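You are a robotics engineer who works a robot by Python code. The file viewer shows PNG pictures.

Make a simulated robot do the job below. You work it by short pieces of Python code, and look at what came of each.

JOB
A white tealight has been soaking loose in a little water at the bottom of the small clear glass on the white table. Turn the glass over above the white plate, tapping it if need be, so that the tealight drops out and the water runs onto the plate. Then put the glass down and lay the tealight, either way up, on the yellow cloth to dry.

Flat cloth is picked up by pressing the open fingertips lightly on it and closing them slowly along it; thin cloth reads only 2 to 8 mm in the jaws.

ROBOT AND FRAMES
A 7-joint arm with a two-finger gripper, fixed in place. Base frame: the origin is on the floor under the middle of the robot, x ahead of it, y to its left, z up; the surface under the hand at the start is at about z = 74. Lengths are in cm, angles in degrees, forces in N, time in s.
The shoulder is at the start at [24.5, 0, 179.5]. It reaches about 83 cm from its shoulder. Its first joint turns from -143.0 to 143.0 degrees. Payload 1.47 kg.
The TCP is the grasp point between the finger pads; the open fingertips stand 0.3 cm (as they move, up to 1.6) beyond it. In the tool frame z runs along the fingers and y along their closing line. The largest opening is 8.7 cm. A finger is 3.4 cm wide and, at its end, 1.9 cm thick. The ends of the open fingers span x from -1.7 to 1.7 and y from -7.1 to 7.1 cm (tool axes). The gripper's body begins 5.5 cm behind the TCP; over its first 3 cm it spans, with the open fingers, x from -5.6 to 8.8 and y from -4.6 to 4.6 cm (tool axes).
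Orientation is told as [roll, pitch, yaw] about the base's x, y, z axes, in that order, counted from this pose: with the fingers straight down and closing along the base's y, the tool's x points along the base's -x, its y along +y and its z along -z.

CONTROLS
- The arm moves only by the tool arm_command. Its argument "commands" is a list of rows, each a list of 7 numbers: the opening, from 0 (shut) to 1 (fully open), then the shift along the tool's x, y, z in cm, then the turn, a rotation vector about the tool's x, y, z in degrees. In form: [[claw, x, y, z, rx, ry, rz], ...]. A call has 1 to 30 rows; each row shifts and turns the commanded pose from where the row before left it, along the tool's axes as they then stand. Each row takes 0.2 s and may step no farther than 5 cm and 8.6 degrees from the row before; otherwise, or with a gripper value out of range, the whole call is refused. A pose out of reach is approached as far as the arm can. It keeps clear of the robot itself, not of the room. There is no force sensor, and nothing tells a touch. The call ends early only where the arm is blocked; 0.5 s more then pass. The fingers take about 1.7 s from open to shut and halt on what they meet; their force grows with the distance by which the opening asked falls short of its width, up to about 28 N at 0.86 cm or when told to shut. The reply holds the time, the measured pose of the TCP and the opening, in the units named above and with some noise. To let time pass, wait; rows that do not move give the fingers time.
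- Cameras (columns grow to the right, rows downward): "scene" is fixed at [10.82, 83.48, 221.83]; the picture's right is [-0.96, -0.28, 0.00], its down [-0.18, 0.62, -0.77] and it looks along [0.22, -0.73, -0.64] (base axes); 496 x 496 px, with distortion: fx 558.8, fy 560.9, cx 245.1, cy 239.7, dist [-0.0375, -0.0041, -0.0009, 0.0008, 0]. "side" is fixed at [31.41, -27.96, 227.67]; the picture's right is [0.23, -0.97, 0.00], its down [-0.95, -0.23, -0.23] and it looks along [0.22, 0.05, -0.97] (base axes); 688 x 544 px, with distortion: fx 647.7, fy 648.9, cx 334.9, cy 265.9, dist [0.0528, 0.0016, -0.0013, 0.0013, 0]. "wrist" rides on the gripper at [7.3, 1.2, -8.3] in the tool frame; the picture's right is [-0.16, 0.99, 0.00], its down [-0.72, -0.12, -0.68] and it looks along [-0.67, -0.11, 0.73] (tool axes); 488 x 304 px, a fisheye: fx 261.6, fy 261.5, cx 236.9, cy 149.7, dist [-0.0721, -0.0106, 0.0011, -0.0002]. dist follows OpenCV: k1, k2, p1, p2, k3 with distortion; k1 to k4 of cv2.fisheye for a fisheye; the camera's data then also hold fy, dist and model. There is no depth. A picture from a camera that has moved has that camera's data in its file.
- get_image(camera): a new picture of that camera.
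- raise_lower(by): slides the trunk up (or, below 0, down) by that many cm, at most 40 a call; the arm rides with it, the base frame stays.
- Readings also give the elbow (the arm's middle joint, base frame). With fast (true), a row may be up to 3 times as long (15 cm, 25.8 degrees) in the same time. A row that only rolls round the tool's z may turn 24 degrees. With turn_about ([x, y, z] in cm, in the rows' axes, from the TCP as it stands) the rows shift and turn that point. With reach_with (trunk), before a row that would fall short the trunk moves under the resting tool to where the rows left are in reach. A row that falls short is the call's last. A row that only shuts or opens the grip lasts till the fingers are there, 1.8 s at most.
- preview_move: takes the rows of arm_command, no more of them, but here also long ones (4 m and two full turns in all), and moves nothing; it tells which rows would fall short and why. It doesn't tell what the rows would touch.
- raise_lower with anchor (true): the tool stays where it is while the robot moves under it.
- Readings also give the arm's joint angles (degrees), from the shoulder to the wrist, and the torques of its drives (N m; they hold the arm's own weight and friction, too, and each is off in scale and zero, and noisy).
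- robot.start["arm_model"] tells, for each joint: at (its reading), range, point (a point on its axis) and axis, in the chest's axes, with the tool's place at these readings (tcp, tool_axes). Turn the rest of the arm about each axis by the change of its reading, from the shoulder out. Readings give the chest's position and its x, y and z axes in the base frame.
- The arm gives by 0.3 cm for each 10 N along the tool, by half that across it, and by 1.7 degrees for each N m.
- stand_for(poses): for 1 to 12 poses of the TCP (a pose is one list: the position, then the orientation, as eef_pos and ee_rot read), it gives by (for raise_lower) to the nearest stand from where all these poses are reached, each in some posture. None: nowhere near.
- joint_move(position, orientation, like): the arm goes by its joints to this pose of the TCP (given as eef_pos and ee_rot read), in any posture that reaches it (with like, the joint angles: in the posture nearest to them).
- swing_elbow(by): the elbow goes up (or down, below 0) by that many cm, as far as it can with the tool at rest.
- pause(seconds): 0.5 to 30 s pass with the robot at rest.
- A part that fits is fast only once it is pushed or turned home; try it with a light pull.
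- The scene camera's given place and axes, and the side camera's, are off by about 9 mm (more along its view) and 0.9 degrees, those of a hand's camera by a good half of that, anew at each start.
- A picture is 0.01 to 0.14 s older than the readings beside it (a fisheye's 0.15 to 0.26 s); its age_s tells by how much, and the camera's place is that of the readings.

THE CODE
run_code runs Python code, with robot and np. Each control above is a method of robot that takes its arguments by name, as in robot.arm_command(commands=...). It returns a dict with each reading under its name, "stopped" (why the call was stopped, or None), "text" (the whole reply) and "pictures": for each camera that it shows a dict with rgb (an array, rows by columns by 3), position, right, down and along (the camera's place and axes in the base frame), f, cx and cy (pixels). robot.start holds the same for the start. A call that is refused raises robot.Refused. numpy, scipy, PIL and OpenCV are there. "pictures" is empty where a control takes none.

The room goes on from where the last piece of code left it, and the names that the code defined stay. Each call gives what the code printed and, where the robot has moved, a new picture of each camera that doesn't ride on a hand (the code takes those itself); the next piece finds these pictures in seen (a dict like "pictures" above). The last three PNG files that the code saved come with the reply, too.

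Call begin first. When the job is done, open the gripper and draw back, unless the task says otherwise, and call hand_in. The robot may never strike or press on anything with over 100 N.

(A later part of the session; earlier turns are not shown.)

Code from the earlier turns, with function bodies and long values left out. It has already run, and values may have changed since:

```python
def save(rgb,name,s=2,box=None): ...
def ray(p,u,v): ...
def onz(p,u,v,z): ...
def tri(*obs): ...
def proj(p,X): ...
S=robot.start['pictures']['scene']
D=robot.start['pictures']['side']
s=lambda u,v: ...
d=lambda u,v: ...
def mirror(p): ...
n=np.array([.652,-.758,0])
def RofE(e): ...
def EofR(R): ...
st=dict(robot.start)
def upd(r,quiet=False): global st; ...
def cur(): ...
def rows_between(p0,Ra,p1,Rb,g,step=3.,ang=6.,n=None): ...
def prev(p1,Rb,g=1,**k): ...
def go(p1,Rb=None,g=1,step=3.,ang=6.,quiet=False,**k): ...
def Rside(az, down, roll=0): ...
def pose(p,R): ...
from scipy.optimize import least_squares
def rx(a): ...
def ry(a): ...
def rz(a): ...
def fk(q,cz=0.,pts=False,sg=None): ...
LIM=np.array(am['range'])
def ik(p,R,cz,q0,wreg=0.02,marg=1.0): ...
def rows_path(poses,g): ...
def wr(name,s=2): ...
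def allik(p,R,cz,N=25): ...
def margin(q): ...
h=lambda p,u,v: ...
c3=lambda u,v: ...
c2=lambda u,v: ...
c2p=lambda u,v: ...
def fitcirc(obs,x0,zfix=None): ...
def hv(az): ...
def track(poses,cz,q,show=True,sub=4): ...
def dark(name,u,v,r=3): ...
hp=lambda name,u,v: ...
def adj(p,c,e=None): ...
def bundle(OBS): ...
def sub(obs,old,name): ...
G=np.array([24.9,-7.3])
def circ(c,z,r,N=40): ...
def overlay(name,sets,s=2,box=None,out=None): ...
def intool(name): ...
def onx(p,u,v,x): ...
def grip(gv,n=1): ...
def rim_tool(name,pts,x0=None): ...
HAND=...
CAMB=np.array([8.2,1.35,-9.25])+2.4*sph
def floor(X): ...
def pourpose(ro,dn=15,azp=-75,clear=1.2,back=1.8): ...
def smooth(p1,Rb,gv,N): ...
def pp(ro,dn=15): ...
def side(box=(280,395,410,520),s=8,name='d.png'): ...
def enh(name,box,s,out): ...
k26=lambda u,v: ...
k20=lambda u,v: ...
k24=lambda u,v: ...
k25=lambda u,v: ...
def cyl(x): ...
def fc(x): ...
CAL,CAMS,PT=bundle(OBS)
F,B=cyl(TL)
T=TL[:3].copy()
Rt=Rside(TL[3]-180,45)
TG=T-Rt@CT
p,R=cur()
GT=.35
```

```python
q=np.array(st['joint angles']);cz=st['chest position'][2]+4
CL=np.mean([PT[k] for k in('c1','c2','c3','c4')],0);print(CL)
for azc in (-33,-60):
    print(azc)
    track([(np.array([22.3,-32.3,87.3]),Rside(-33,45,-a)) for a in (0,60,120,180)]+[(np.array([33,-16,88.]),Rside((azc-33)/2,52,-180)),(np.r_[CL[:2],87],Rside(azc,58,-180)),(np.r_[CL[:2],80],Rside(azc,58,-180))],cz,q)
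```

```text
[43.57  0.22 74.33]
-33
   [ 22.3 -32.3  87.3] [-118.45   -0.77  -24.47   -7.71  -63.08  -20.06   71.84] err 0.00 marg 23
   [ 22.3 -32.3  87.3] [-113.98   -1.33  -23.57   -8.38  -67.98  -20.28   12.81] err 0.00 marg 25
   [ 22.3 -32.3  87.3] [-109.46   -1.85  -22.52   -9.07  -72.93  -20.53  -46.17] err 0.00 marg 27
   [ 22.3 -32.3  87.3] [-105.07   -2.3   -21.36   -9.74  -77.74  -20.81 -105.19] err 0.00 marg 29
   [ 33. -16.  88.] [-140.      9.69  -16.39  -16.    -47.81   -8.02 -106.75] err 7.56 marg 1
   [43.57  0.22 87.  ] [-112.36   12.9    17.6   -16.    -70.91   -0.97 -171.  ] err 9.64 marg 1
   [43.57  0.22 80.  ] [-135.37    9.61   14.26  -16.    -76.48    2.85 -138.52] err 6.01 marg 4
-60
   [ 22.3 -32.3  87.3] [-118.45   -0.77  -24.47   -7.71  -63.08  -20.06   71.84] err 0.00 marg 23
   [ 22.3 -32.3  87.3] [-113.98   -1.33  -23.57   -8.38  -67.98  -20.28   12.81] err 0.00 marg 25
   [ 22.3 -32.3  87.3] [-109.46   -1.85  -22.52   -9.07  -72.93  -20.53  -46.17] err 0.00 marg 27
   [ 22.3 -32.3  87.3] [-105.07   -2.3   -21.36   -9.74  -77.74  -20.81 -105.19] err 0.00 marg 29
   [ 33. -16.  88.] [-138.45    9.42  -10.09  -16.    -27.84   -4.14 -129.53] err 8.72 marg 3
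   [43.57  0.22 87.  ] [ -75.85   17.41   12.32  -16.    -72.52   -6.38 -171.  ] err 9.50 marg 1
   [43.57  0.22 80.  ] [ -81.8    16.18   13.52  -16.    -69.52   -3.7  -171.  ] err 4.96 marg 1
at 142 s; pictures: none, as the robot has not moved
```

```python
for azc,czz in ((-33,151),(-60,151),(-10,151)):
    print(azc,czz)
    z0=83.25+czz-st['chest position'][2]
    track([(np.array([22.3,-32.3,z0]),Rside(-33,45,-a)) for a in (0,60,120,180)]+[(np.array([33,-23,90.]),Rside(-33+(azc+33)/3,50,-180)),(np.array([40,-12,87.]),Rside(-33+(azc+33)*2/3,55,-180)),(np.r_[CL[:2],86],Rside(azc,57,-180))],czz,q)
```

```text
-33 151
   [ 22.3  -32.3   96.04] [-118.43   -0.83  -24.41   -7.63  -63.16  -20.09   71.61] err 0.00 marg 23
   [ 22.3  -32.3   96.04] [-113.94   -1.39  -23.51   -8.31  -68.08  -20.3    12.6 ] err 0.00 marg 25
   [ 22.3  -32.3   96.04] [-109.39   -1.9   -22.45   -9.01  -73.05  -20.54  -46.38] err 0.00 marg 27
   [ 22.3  -32.3   96.04] [-104.98   -2.35  -21.29   -9.68  -77.88  -20.82 -105.39] err 0.00 marg 29
   [ 33. -23.  90.] [-118.84    4.59  -12.45  -15.78  -95.1   -10.75  -83.79] err 0.00 marg 5
   [ 40. -12.  87.] [-140.      6.58   -1.03  -16.   -148.59   -3.4   -35.  ] err 0.99 marg 1
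   [43.57  0.22 86.  ] [-122.66    9.57   12.08  -14.28 -163.     -0.07  -58.39] err 0.81 marg 1
-60 151
   [ 22.3  -32.3   96.04] [-118.43   -0.83  -24.41   -7.63  -63.16  -20.09   71.61] err 0.00 marg 23
   [ 22.3  -32.3   96.04] [-113.94   -1.39  -23.51   -8.31  -68.08  -20.3    12.6 ] err 0.00 marg 25
   [ 22.3  -32.3   96.04] [-109.39   -1.9   -22.45   -9.01  -73.05  -20.54  -46.38] err 0.00 marg 27
   [ 22.3  -32.3   96.04] [-104.98   -2.35  -21.29   -9.68  -77.88  -20.82 -105.39] err 0.00 marg 29
   [ 33. -23.  90.] [-140.      7.02  -14.06  -16.    -91.68   -4.03  -61.77] err 0.26 marg 1
   [ 40. -12.  87.] [-107.11    7.98    7.55  -16.   -154.94   -3.11  -55.61] err 1.38 marg 4
   [43.57  0.22 86.  ] [-105.54    9.99   14.76  -10.15 -163.      7.36  -54.02] err 0.08 marg 1
-10 151
   [ 22.3  -32.3   96.04] [-118.43   -0.83  -24.41   -7.63  -63.16  -20.09   71.61] err 0.00 marg 23
   [ 22.3  -32.3   96.04] [-113.94   -1.39  -23.51   -8.31  -68.08  -20.3    12.6 ] err 0.00 marg 25
   [ 22.3  -32.3   96.04] [-109.39   -1.9   -22.45   -9.01  -73.05  -20.54  -46.38] err 0.00 marg 27
   [ 22.3  -32.3   96.04] [-104.98   -2.35  -21.29   -9.68  -77.88  -20.82 -105.39] err 0.00 marg 29
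   [ 33. -23.  90.] [-118.75    3.49  -13.71  -14.52  -90.4   -13.22  -93.64] err 0.00 marg 10
   [ 40. -12.  87.] [-140.      6.24   -5.07  -16.   -116.3    -7.07  -72.18] err 0.49 marg 1
   [43.57  0.22 86.  ] [-140.      8.03    7.19  -16.   -150.97   -4.85  -65.67] err 0.79 marg 1
at 142 s; pictures: none, as the robot has not moved
```

```python
for czz,zz in ((142,86),(146,87),(148,87)):
    print(czz)
    z0=83.25+czz-st['chest position'][2]
    track([(np.array([22.3,-32.3,z0]),Rside(-33,45,-a)) for a in (0,90,180)]+[(np.array([24,-32,zz]),Rside(-70,45,-180)),(np.array([32,-28,zz]),Rside(-110,47,-180)),(np.array([40,-18,zz]),Rside(-140,50,-180)),(np.r_[CL[:2],zz-2],Rside(-165,57,-180))],czz,q)
```

```text
142
   [ 22.3  -32.3   87.04] [-118.43   -0.83  -24.41   -7.63  -63.16  -20.09   71.61] err 0.00 marg 23
   [ 22.3  -32.3   87.04] [-111.65   -1.66  -22.99   -8.66  -70.58  -20.42  -16.89] err 0.00 marg 26
   [ 22.3  -32.3   87.04] [-104.98   -2.35  -21.29   -9.68  -77.88  -20.82 -105.39] err 0.00 marg 29
   [ 24 -32  86] [-139.4     7.89  -21.86  -16.   -163.     -1.83   43.52] err 0.88 marg 1
   [ 32 -28  86] [ -49.45   10.78   24.54  -16.   -151.28    2.06  -90.45] err 3.18 marg 4
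   [ 40 -18  86] [ -52.47   12.12   26.3    -7.92 -160.69   19.18  -54.32] err 0.00 marg 3
   [43.57  0.22 84.  ] [ -51.04   15.84   19.98   -5.93 -154.67   23.18  -20.67] err 0.00 marg 9
146
   [ 22.3  -32.3   91.04] [-118.43   -0.83  -24.41   -7.63  -63.16  -20.09   71.61] err 0.00 marg 23
   [ 22.3  -32.3   91.04] [-111.65   -1.66  -22.99   -8.66  -70.58  -20.42  -16.89] err 0.00 marg 26
   [ 22.3  -32.3   91.04] [-104.98   -2.35  -21.29   -9.68  -77.88  -20.82 -105.39] err 0.00 marg 29
   [ 24 -32  87] [-110.03    2.76  -12.79  -14.75 -100.78   -5.07  -57.83] err 0.00 marg 9
   [ 32 -28  87] [ -54.03    7.84   20.44  -13.58 -143.53    4.07  -84.53] err 0.74 marg 14
   [ 40 -18  87] [ -42.31    8.95   21.21   -2.11 -161.88   22.04  -46.08] err 0.00 marg 2
   [43.57  0.22 85.  ] [ -31.54   11.65   10.88    2.09 -163.     26.75   -9.8 ] err 0.08 marg 1
148
   [ 22.3  -32.3   93.04] [-118.43   -0.83  -24.41   -7.63  -63.16  -20.09   71.61] err 0.00 marg 23
   [ 22.3  -32.3   93.04] [-111.65   -1.66  -22.99   -8.66  -70.58  -20.42  -16.89] err 0.00 marg 26
   [ 22.3  -32.3   93.04] [-104.98   -2.35  -21.29   -9.68  -77.88  -20.82 -105.39] err 0.00 marg 29
   [ 24 -32  87] [-106.65    0.77  -10.49  -11.7   -79.52   -5.54  -87.4 ] err 0.00 marg 21
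   [ 32 -28  87] [ -51.6     5.95   18.19  -10.37 -156.43    5.92  -67.17] err 0.00 marg 8
   [ 40 -18  87] [ -35.76    6.23   18.72    2.68 -163.     24.37  -40.78] err 0.80 marg 1
   [43.57  0.22 85.  ] [ -30.9    11.22   10.22    1.89 -163.     25.48   -9.59] err 1.36 marg 1
at 142 s; pictures: none, as the robot has not moved
```

```python
qs=np.array([-118,-1.3,-24.4,-7.1,-63.9,-20.6,-110.])
res=[]
for azc in (-60,-90,-120,-150,180,0,30):
  for czz in (138,141):
    sols=allik(np.r_[CL[:2],76.6],Rside(azc,56,-180),czz,N=14)
    sols=[q_ for q_ in sols if margin(q_)>15]
    sols.sort(key=lambda q_:np.linalg.norm((q_-qs)*[1,3,2,4,1,3,.5]))
    for q_ in sols[:2]: print(azc,czz,q_,round(margin(q_)),round(np.linalg.norm((q_-qs)*[1,3,2,4,1,3,.5])))
```

```text
-60 138 [-23.92  -3.44  -7.35  18.25 -53.51 -22.46 104.72] 50 179
-60 138 [  2.5   -4.86 -14.87  16.68 -77.75 -17.33  96.91] 42 187
-60 141 [-93.11  12.29  13.2  -11.54 -11.98  -6.06 144.21] 22 170
-60 141 [-29.01  -1.09  -4.34  13.96 -49.67 -20.9  116.39] 54 172
-90 138 [-27.42   1.29  -3.86  15.36 -37.05 -28.52 128.84] 31 183
-90 138 [-27.91   1.29  -3.65  15.38 -36.49 -28.58 129.01] 31 183
-90 141 [-83.35   9.17  14.73  -3.25  13.39 -16.88 139.87] 32 174
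-90 141 [-58.24   3.82   8.     9.02  -5.03 -25.13 143.58] 28 179
-120 138 [-45.41  16.48   8.87  -7.53  -7.08 -16.85 154.68] 17 183
-120 138 [ 24.21   5.6  -18.51   4.71 -67.91 -26.63 151.66] 20 201
0 138 [-11.16  -9.58   1.56  21.37 -11.77  -7.99  22.84] 43 190
0 138 [ 16.77  -9.73  -3.18  21.37  14.99  -8.32 -33.31] 43 206
0 141 [-17.    -7.48   1.97  17.25 -27.06  -5.3   43.65] 50 179
0 141 [ 19.02  -7.58  -2.74  17.24  27.38  -5.38 -46.94] 49 205
30 138 [-88.16 -15.6   12.32  20.42 -35.71  -9.73 108.76] 25 185
30 138 [-82.79 -15.16  13.03  20.24 -34.45  -8.76 103.93] 27 185
30 141 [-78.31 -11.91  10.55  15.89 -53.76  -5.41 114.22] 36 175
30 141 [-22.09  -7.25  10.02  15.56  76.62  -5.29 -65.66] 50 212
at 142 s; pictures: none, as the robot has not moved
```

```python
qn=np.array(st['joint angles']);czn=st['chest position'][2]
qG,e=ik(np.r_[CL[:2],76.6],Rside(-60,57,-180),138.5,[-23.92,-3.44,-7.35,18.25,-53.51,-22.46,104.72]);print(qG,e)
for s_ in np.linspace(0,1,13):
    q_=qn+(qG-qn)*s_;p,R,P=fk(q_,czn+13,True);X=np.r_[HAND,CAMB]@R.T+p
    print(round(s_,2),p,'z axis',R[:,2],'lowest %.1f'%X[:,2].min(),'nmax %.0f'%(P@n).max())
```

```text
[-23.21  -3.28  -7.    17.9  -52.13 -22.04 104.47] 5.217281866710551e-05
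0.0 [ 22.25 -32.34  96.22] z axis [ 0.6  -0.38 -0.71] lowest 93.9 nmax 39
0.08 [ 16.78 -28.94  93.54] z axis [ 0.52 -0.44 -0.73] lowest 90.7 nmax 33
0.17 [ 12.68 -24.31  91.  ] z axis [ 0.44 -0.49 -0.76] lowest 87.7 nmax 27
0.25 [ 10.2  -18.86  88.69] z axis [ 0.36 -0.51 -0.78] lowest 85.1 nmax 21
0.33 [  9.48 -13.07  86.71] z axis [ 0.29 -0.51 -0.81] lowest 83.0 nmax 17
0.42 [10.5  -7.45 85.11] z axis [ 0.24 -0.5  -0.83] lowest 81.3 nmax 17
0.5 [13.13 -2.43 83.99] z axis [ 0.2  -0.48 -0.85] lowest 80.3 nmax 17
0.58 [17.1   1.58 83.38] z axis [ 0.18 -0.46 -0.87] lowest 80.0 nmax 16
0.67 [22.07  4.29 83.35] z axis [ 0.18 -0.44 -0.88] lowest 79.9 nmax 16
0.75 [27.63  5.52 83.91] z axis [ 0.19 -0.42 -0.89] lowest 80.5 nmax 16
0.83 [33.34  5.19 85.1 ] z axis [ 0.21 -0.42 -0.88] lowest 82.0 nmax 18
0.92 [38.78  3.37 86.9 ] z axis [ 0.24 -0.44 -0.86] lowest 84.2 nmax 23
1.0 [43.57  0.22 89.31] z axis [ 0.27 -0.47 -0.84] lowest 87.2 nmax 28
at 142 s; pictures: none, as the robot has not moved
```

```python
CZ=czn+13;N=28
pA=fk(qn,CZ)[0];pB=fk(qG,CZ)[0];wv=np.array([1,3,2,4,1,3,1.])
def cost(x):
    Q=np.r_[[qn],x.reshape(-1,7),[qG]];res=[(np.diff(Q,axis=0)*wv).ravel()*.3,(np.diff(Q,2,axis=0)*wv).ravel()*.6]
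    for i in range(1,len(Q)-1):
        p,R=fk(Q[i],CZ);s_=i/(len(Q)-1)
        res.append([max(0,21-p@n)*2,max(0,86.5-p[2])*3,max(0,Q[i][5]+12)*2])
    return np.concatenate(res)
M=12;Q0=np.array([qn+(qG-qn)*i/M for i in range(1,M)])
r=least_squares(cost,Q0.ravel(),bounds=(np.tile(LIM[:,0]+3,M-1),np.tile(LIM[:,1]-3,M-1)),max_nfev=60)
Q=np.r_[[qn],r.x.reshape(-1,7),[qG]]
for q_ in Q:
    p,R,P=fk(q_,CZ,True);X=np.r_[HAND,CAMB]@R.T+p
    print(q_,p,'z axis',R[:,2],'lowest %.1f'%X[:,2].min(),'n %.0f'%(p@n),'glass %.1f'%np.linalg.norm(X-np.r_[G,80.3],axis=1).min())
```

```text
[-118.4   -1.3  -24.4   -7.1  -63.9  -20.6   70.3] [ 22.25 -32.34  96.22] z axis [ 0.6  -0.38 -0.71] lowest 93.9 n 39 glass 25.0
[-110.53   -1.66  -22.35   -5.02  -63.82  -21.57   73.15] [ 18.67 -28.5   93.53] z axis [ 0.57 -0.41 -0.71] lowest 90.5 n 34 glass 21.4
[-102.66   -2.02  -20.3    -2.93  -63.72  -22.52   76.  ] [ 16.66 -24.14  91.22] z axis [ 0.55 -0.45 -0.71] lowest 87.6 n 29 glass 17.9
[-94.79  -2.37 -18.29  -0.84 -63.59 -23.44  78.84] [ 16.18 -19.74  89.35] z axis [ 0.53 -0.48 -0.69] lowest 85.3 n 26 glass 14.7
[-86.9   -2.7  -16.31   1.25 -63.42 -24.3   81.69] [ 17.01 -15.69  87.98] z axis [ 0.51 -0.53 -0.67] lowest 83.6 n 23 glass 12.1
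[-79.01  -3.   -14.41   3.34 -63.15 -25.07  84.54] [ 18.83 -12.21  87.09] z axis [ 0.49 -0.58 -0.66] lowest 82.6 n 22 glass 8.2
[-71.09  -3.24 -12.64   5.44 -62.73 -25.68  87.39] [21.29 -9.36 86.62] z axis [ 0.45 -0.62 -0.64] lowest 82.2 n 21 glass 4.1
[-63.15  -3.4  -11.08   7.56 -62.07 -26.03  90.23] [24.11 -6.96 86.42] z axis [ 0.39 -0.66 -0.64] lowest 82.0 n 21 glass 3.5
[-55.18  -3.46  -9.78   9.68 -61.01 -25.96  93.08] [27.2  -4.74 86.36] z axis [ 0.33 -0.67 -0.67] lowest 81.9 n 21 glass 4.8
[-47.19  -3.43  -8.79  11.79 -59.38 -25.41  95.93] [30.55 -2.63 86.4 ] z axis [ 0.27 -0.65 -0.71] lowest 82.1 n 22 glass 7.6
[-39.2   -3.39  -8.07  13.85 -57.21 -24.46  98.78] [34.31 -0.83 86.71] z axis [ 0.23 -0.6  -0.77] lowest 82.9 n 23 glass 9.1
[-31.2   -3.34  -7.5   15.88 -54.74 -23.3  101.63] [38.69  0.26 87.6 ] z axis [ 0.23 -0.53 -0.81] lowest 84.5 n 25 glass 12.5
[-23.21  -3.28  -7.    17.9  -52.13 -22.04 104.47] [43.57  0.22 89.31] z axis [ 0.27 -0.47 -0.84] lowest 87.2 n 28 glass 17.1
at 142 s; pictures: none, as the robot has not moved
```

```python
upd(robot.raise_lower(by=18));upd(robot.pause(seconds=.5))
qn=np.array(st['joint angles']);CZ=st['chest position'][2]
def cost(x):
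    Q=np.r_[[qn],x.reshape(-1,7),[qG]];res=[(np.diff(Q,axis=0)*wv).ravel()*.3,(np.diff(Q,2,axis=0)*wv).ravel()*.6]
    for i in range(1,len(Q)-1):
        p,R=fk(Q[i],CZ)
        res.append([max(0,26-p@n)*2,max(0,92-p[2])*3,max(0,Q[i][5]+12)*2])
    return np.concatenate(res)
r=least_squares(cost,Q[1:-1].ravel(),bounds=(np.tile(LIM[:,0]+3,M-1),np.tile(LIM[:,1]-3,M-1)),max_nfev=60)
Q=np.r_[[qn],r.x.reshape(-1,7),[qG]]
from scipy.interpolate import CubicSpline
sp=CubicSpline(np.linspace(0,1,len(Q)),Q)
ss=[.5*(i/29)+.5*(1-np.cos(np.pi*i/29))/2 for i in range(1,30)]
path=[fk(sp(s_),CZ) for s_ in ss]
for p,R in path[::3]:
    X=np.r_[HAND,CAMB]@R.T+p;print(p,'lowest %.1f'%X[:,2].min(),'glass %.1f'%np.linalg.norm(X-np.r_[G,80.3],axis=1).min())
rows=rows_path(path,GT);print(len(rows))
pv=robot.preview_move(commands=rows[:30]);print(pv['text'])
```

```text
t 144.7 pos [22.22, -32.28, 101.3] rot [-0.2, 44.9, 147.5] grip 3.52 q [-114.5, -2.1, -23.3, -7.2, -68.5, -20.9, 69.8] chest [0.01, -0.01, 156.55]  
t 145.2 pos [22.21, -32.28, 101.35] rot [-0.3, 45.0, 147.4] grip 3.52 q [-114.4, -2.1, -23.3, -7.3, -68.4, -20.9, 70.0] chest [0.01, -0.01, 156.55]  
[ 21.68 -31.57 100.7 ] lowest 98.2 glass 27.5
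[ 19.69 -28.33  98.37] lowest 95.2 glass 24.4
[ 18.78 -23.84  95.79] lowest 91.9 glass 20.8
[ 19.88 -18.92  93.61] lowest 89.1 glass 15.9
[ 22.92 -14.64  92.35] lowest 87.7 glass 9.7
[ 26.83 -11.21  91.96] lowest 87.4 glass 7.9
[30.79 -7.83 91.91] lowest 87.3 glass 8.9
[34.73 -4.33 92.1 ] lowest 88.1 glass 13.8
[38.77 -1.49 92.89] lowest 89.7 glass 15.5
[42.53  0.   94.2 ] lowest 91.8 glass 18.8
40
every row is in reach
at 145 s; pictures: scene, side
```

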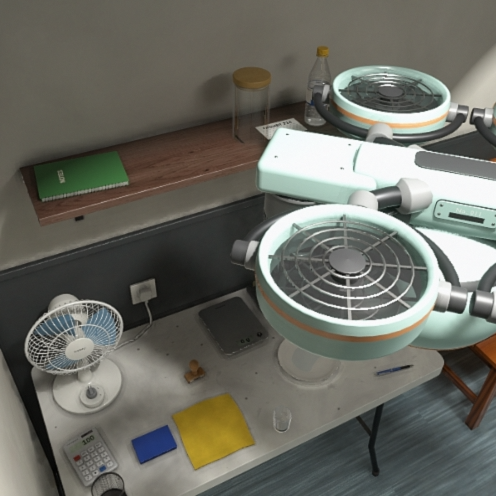

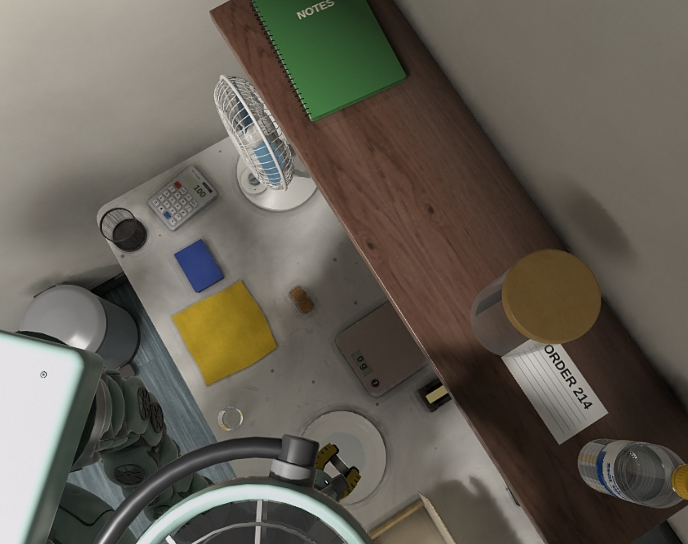

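```python
p0,Ra=cur();lr=[]
for p1,Rb in path: lr+=rows_between(p0,Ra,p1,Rb,GT,n=1);p0,Ra=p1,Rb
pv=robot.preview_move(commands=lr);print(pv['text'])
if 'every row is in reach' in pv['text']:
    r=upd(robot.arm_command(commands=rows_path(path[:15],GT)))
    if not r['stopped']:
        r=upd(robot.arm_command(commands=rows_path(path[15:],GT)))
    upd(robot.pause(seconds=.5),True);wr('w33');side((140,250,320,430),5)
```

```text
every row is in reach
t 149.9 pos [25.58, -12.3, 92.01] rot [-54.4, 0.7, 36.7] grip 3.52 q [-68.0, -3.8, -9.1, 5.5, -63.2, -24.9, 88.6] chest [0.01, -0.01, 156.5]  
t 154.1 pos [43.38, 0.14, 94.44] rot [-0.3, -32.8, -59.9] grip 3.52 q [-36.1, -3.2, -2.3, 18.5, -39.2, -24.3, 110.4] chest [0.01, -0.01, 156.5]
at 155 s; pictures: scene, side, w33.png, d.png
```

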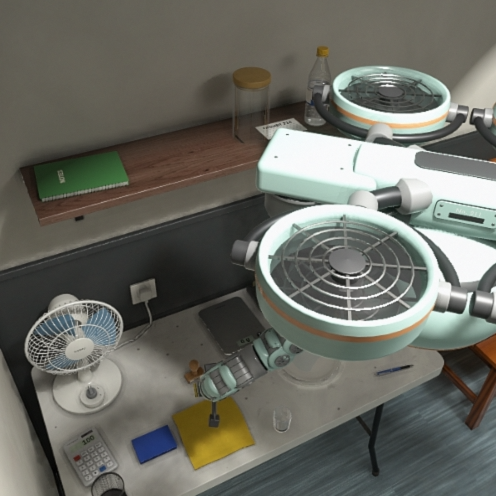

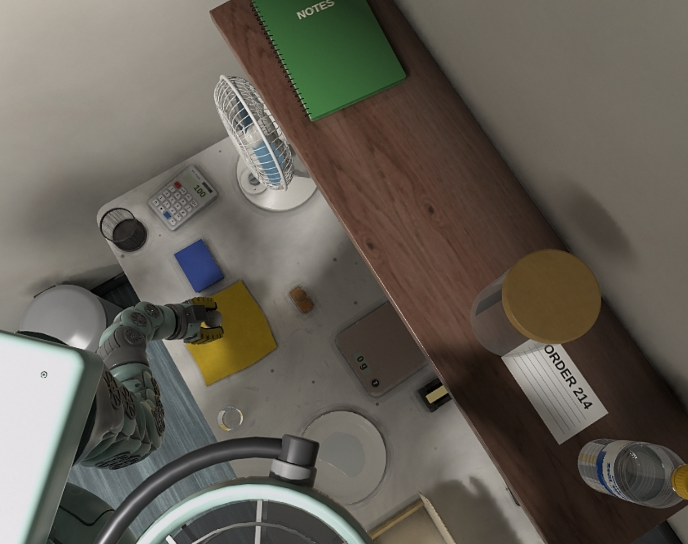

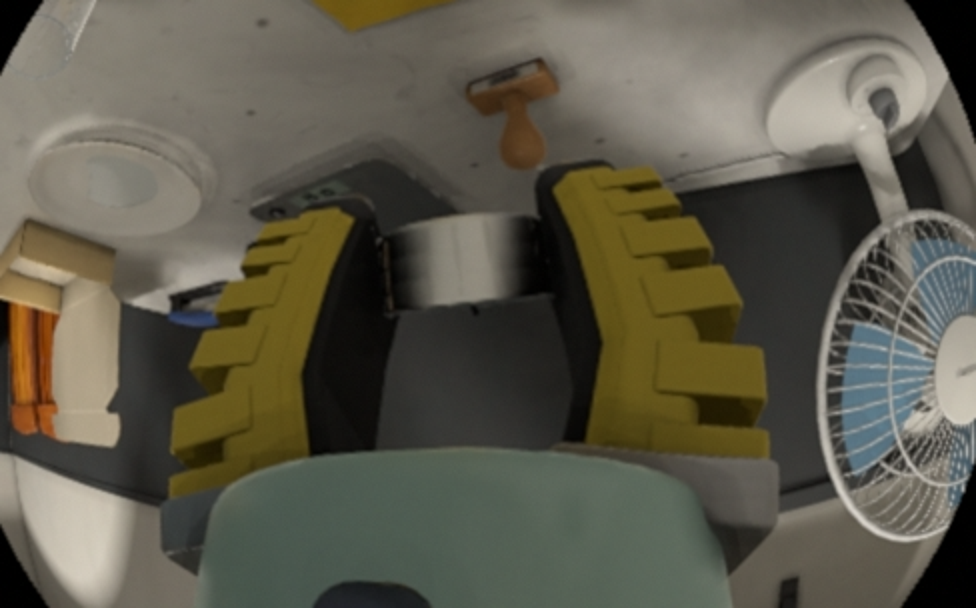

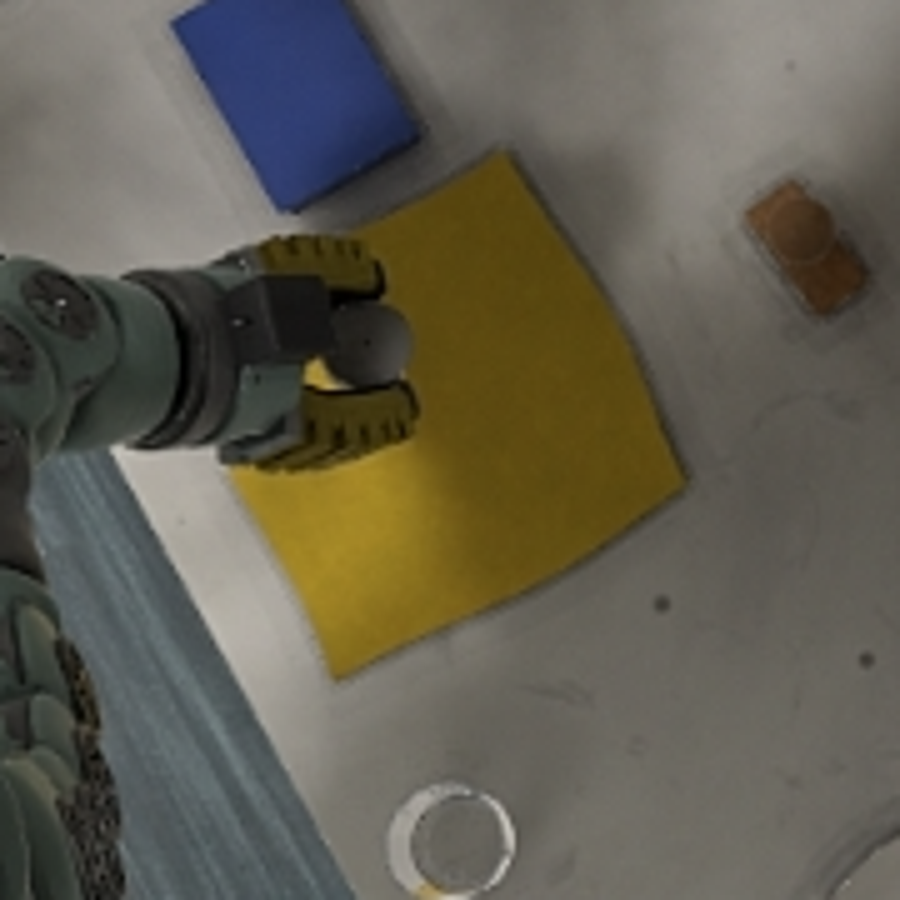

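```python
upd(robot.raise_lower(by=-15))
Rp=Rside(-60,60,-180);TP=np.r_[CL[:2]-.4*hv(-60)[:2],76.5]
rows=smooth(TP+[0,0,1.0],Rp,GT,7)
pv=robot.preview_move(commands=rows+rows_between(TP+[0,0,1.],Rp,TP-[0,0,.3],Rp,GT));print(pv['text'])
if 'every row is in reach' in pv['text']:
    upd(robot.arm_command(commands=rows));upd(robot.pause(seconds=.5));print(st['joint torques'])
wr('w34');side((140,250,320,430),5)
save(robot.get_image(camera='scene')['pictures']['scene']['rgb'],'s.png',7,(150,360,300,480))
```

```text
t 157.0 pos [43.57, 0.08, 79.54] rot [-0.3, -32.8, -59.7] grip 3.52 q [-37.4, -3.1, -1.9, 18.4, -38.1, -24.4, 111.1] chest [-0.08, -0.05, 141.58]  
every row is in reach
t 158.8 pos [43.35, 0.58, 77.52] rot [-0.1, -30.1, -60.0] grip 3.52 q [-35.3, -2.0, -1.7, 16.1, -36.8, -22.1, 112.7] chest [-0.08, -0.05, 141.58]  
t 159.3 pos [43.35, 0.57, 77.52] rot [-0.1, -30.1, -60.0] grip 3.52 q [-35.3, -2.0, -1.6, 16.1, -36.8, -22.1, 112.7] chest [-0.08, -0.05, 141.58]  
[-0.14, 3.39, 0.45, 2.51, -0.83, -0.18, 0.0]
at 159 s; pictures: scene, side, w34.png, d.png, s.png
```

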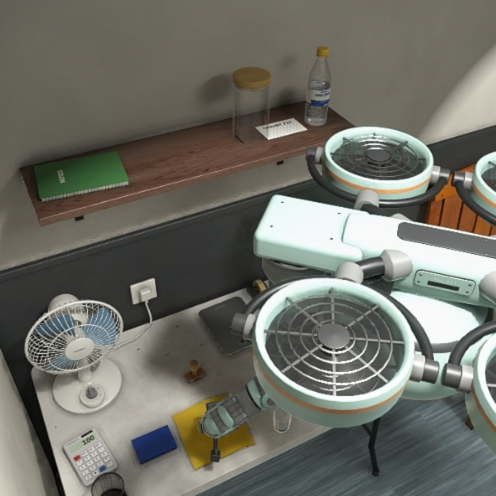

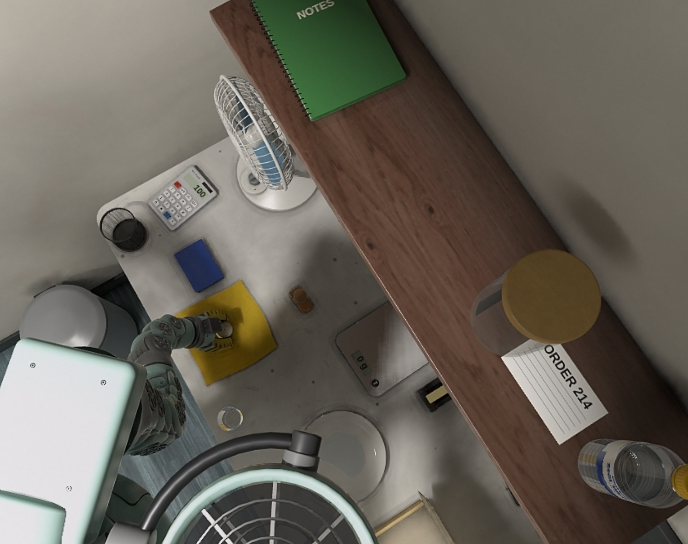

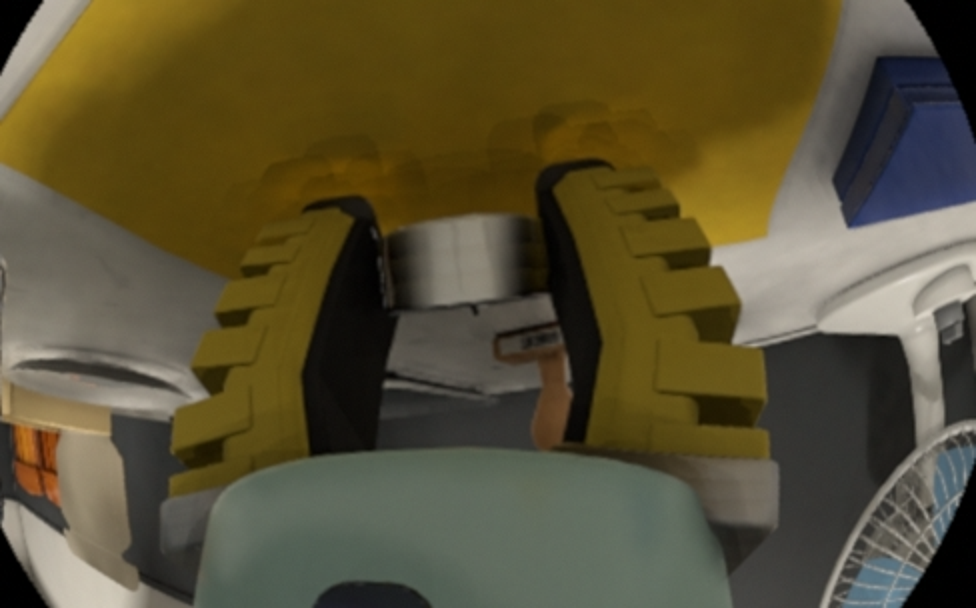

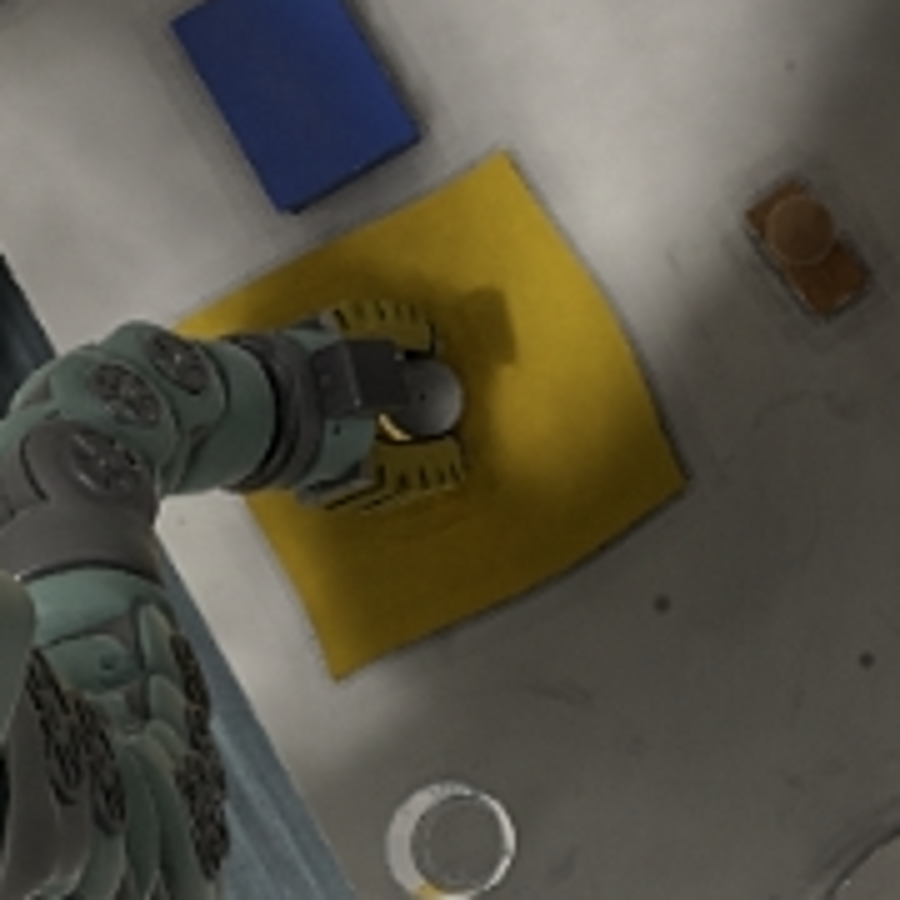

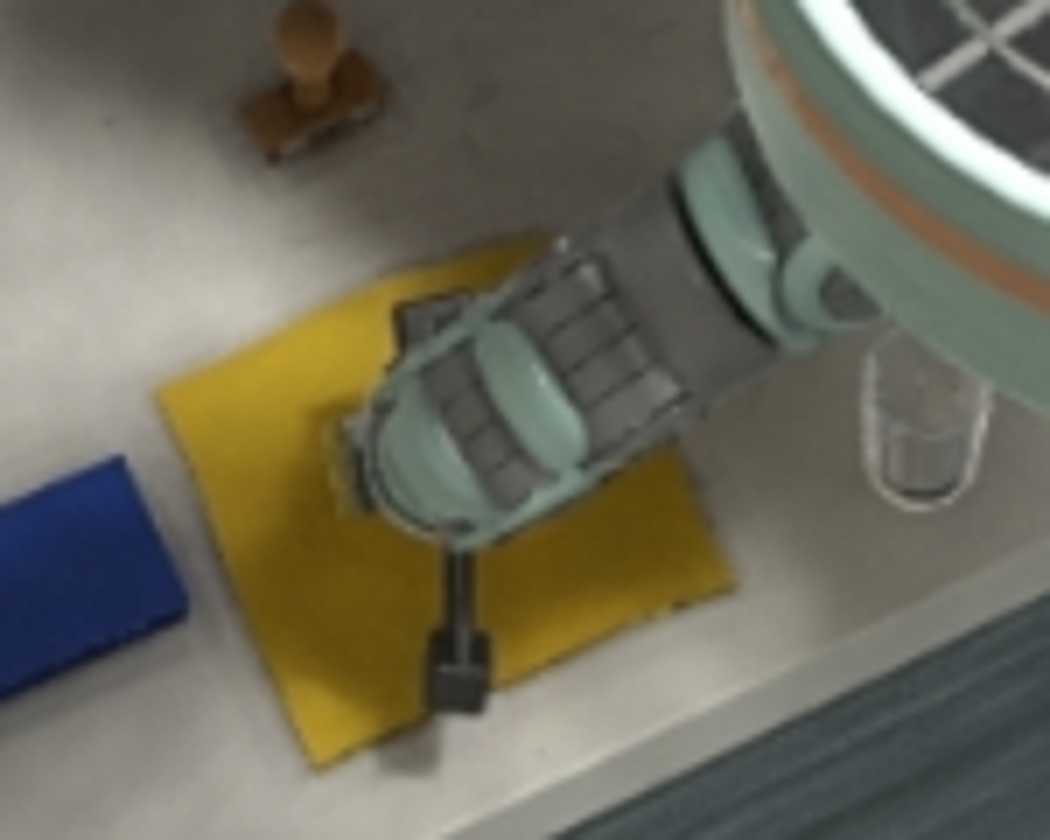

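```python
t0=np.array(st['joint torques'])
dv=cur()[1].T@np.array([0,0,-1.])
for dz in (.5,.25,.2,.15):
    upd(robot.arm_command(commands=[[GT,*map(float,dv*dz/2),0,0,0]]*2),True);upd(robot.pause(seconds=.5),True)
    tq=np.array(st['joint torques']);print(st['eef_pos'],tq-t0)
    if np.abs(tq-t0)[[3,5]].max()>.7: break
wr('w35')
```

```text
[43.36, 0.58, 76.91] [-0.02  0.1  -0.2  -0.05  0.02 -0.01 -0.01]
[43.3, 0.66, 76.66] [-0.16  0.14 -0.09 -0.37  0.03 -0.04  0.01]
[43.36, 0.53, 76.48] [-0.11  0.08 -0.36 -0.41  0.04 -0.01  0.01]
[43.4, 0.7, 76.41] [-0.15 -0.04 -0.48 -0.46  0.11  0.08 -0.01]
at 164 s; pictures: scene, side, w35.png
```

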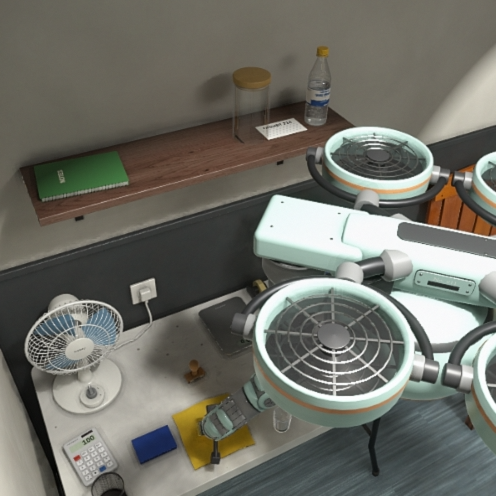

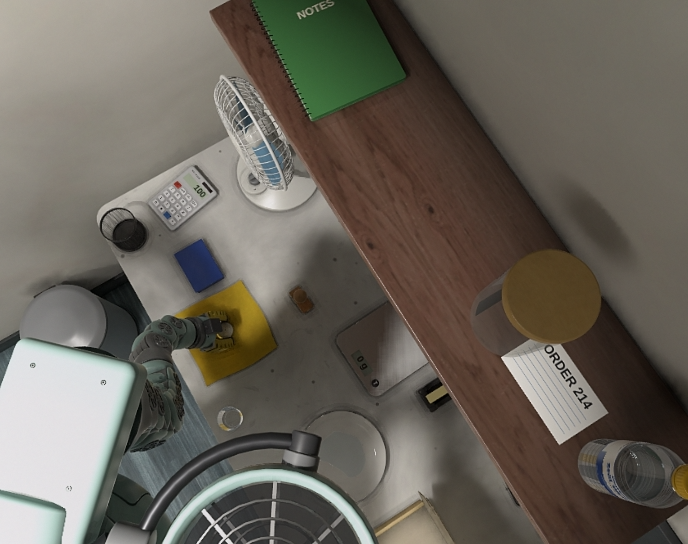

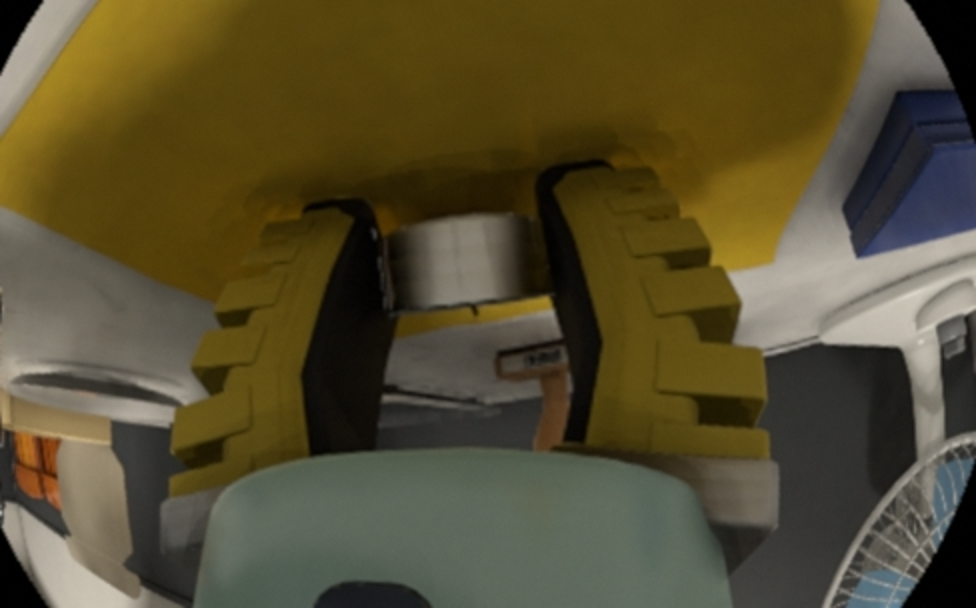

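```python
grip(.42,2);grip(.48,2);grip(.6,2);upd(robot.pause(seconds=.5),True)
wr('w36')
grip(.75,1)
p,R=cur()
upd(robot.arm_command(commands=smooth(p-2.0*R[:,2]+[0,0,1.0],R,.75,6)))
upd(robot.raise_lower(by=10));upd(robot.pause(seconds=.5),True)
wr('w37');side((140,250,320,430),5)
```

```text
t 165.1 pos [43.41, 0.71, 76.43] rot [0.0, -30.1, -59.9] grip 4.25 q [-35.1, -1.1, -1.5, 14.2, -37.9, -20.8, 115.7] chest [-0.08, -0.05, 141.58]  
t 166.1 pos [43.43, 0.72, 76.37] rot [0.0, -30.1, -59.9] grip 4.36 q [-35.1, -1.0, -1.5, 14.1, -38.0, -20.8, 115.8] chest [-0.08, -0.05, 141.58]  
t 167.1 pos [43.42, 0.72, 76.38] rot [0.0, -30.1, -59.9] grip 5.38 q [-35.1, -1.1, -1.5, 14.1, -38.0, -20.8, 115.8] chest [-0.08, -0.05, 141.58]  
t 168.4 pos [43.42, 0.72, 76.38] rot [0.0, -30.1, -59.9] grip 6.65 q [-35.1, -1.1, -1.5, 14.1, -38.0, -20.8, 115.8] chest [-0.08, -0.05, 141.58]  
t 170.1 pos [42.72, 1.46, 78.98] rot [-0.1, -30.2, -59.9] grip 6.65 q [-36.6, -3.1, -2.8, 18.3, -37.6, -24.0, 110.4] chest [-0.08, -0.05, 141.58]  
t 171.8 pos [42.76, 1.52, 89.06] rot [-0.1, -30.1, -60.0] grip 6.65 q [-37.3, -3.1, -2.6, 18.5, -37.0, -24.2, 110.5] chest [-0.01, 0.05, 151.58]
at 172 s; pictures: scene, side, w36.png, w37.png, d.png
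```

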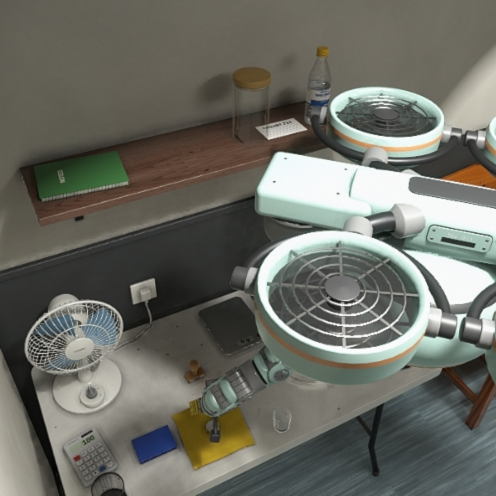

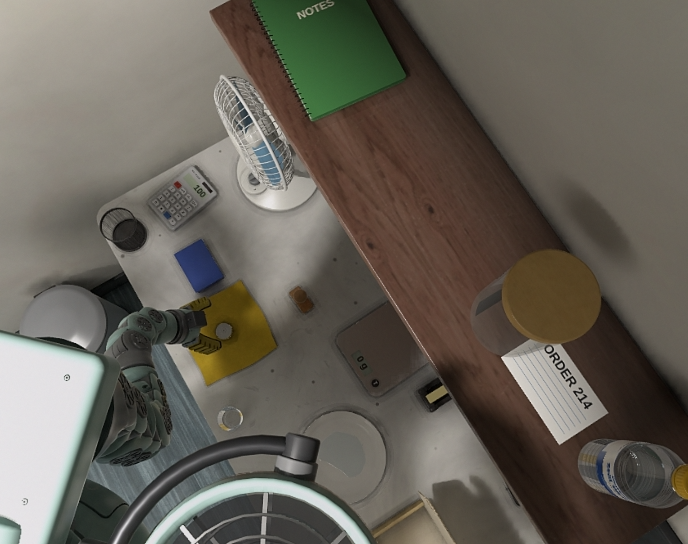

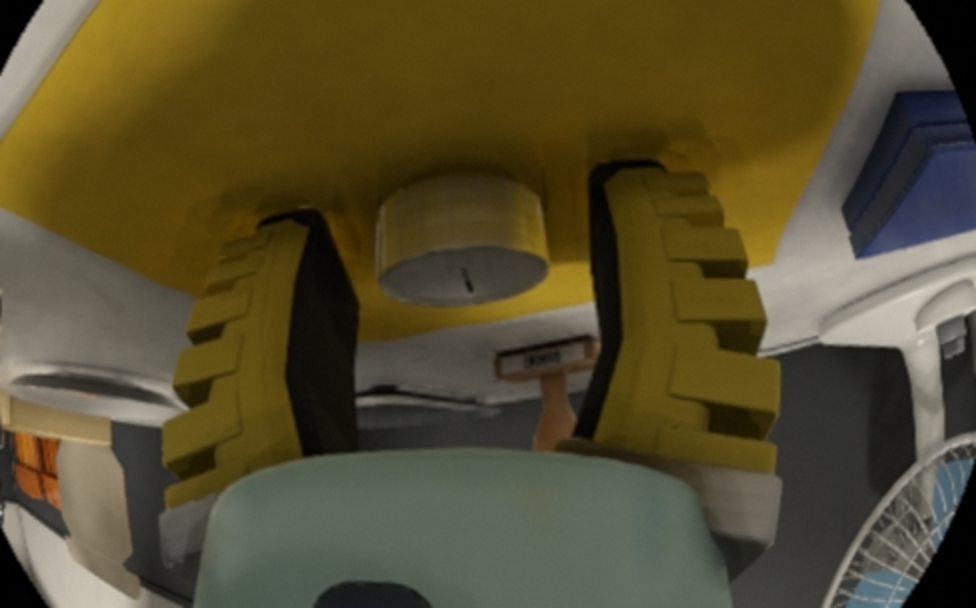

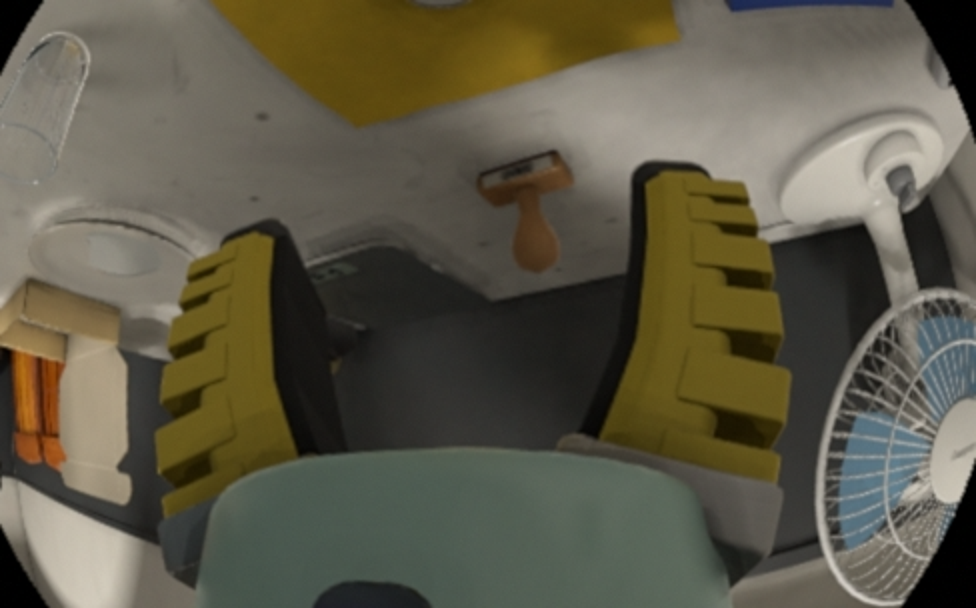

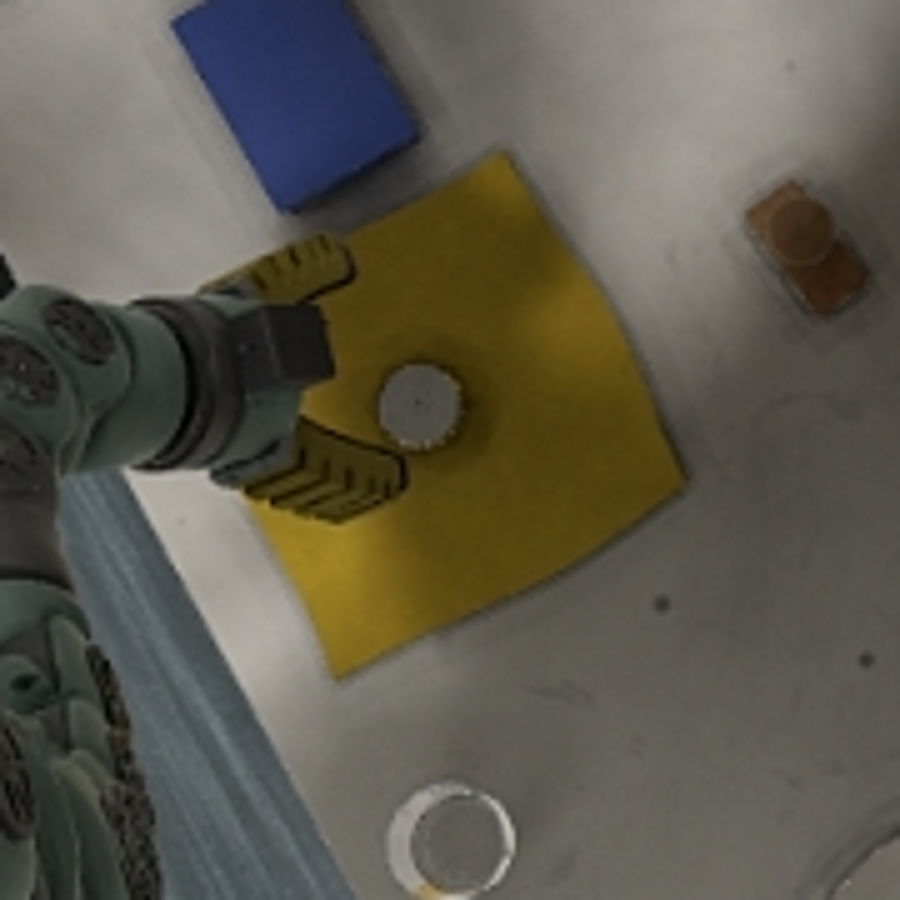

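```python
grip(1,1)
upd(robot.raise_lower(by=19.3));upd(robot.pause(seconds=2),True)
a=robot.get_image(camera='side')['pictures']['side']['rgb'];b=robot.get_image(camera='scene')['pictures']['scene']['rgb']
save(np.concatenate([D['rgb'][230:544,160:470],a[230:544,160:470]],1),'d.png',2.5)
save(np.concatenate([S['rgb'][260:496,120:450],b[260:496,120:450]],1),'s.png',2.5)
wr('w38')
```

```text
t 173.1 pos [42.77, 1.55, 89.07] rot [0.0, -30.1, -60.0] grip 8.73 q [-37.3, -3.1, -2.6, 18.5, -37.0, -24.2, 110.5] chest [-0.01, 0.05, 151.58]  
t 176.0 pos [42.73, 1.55, 108.31] rot [0.1, -30.0, -60.0] grip 8.73 q [-37.4, -3.3, -2.7, 19.0, -36.9, -24.5, 109.9] chest [-0.0, 0.03, 170.41]
at 178 s; pictures: scene, side, d.png, s.png, w38.png
```

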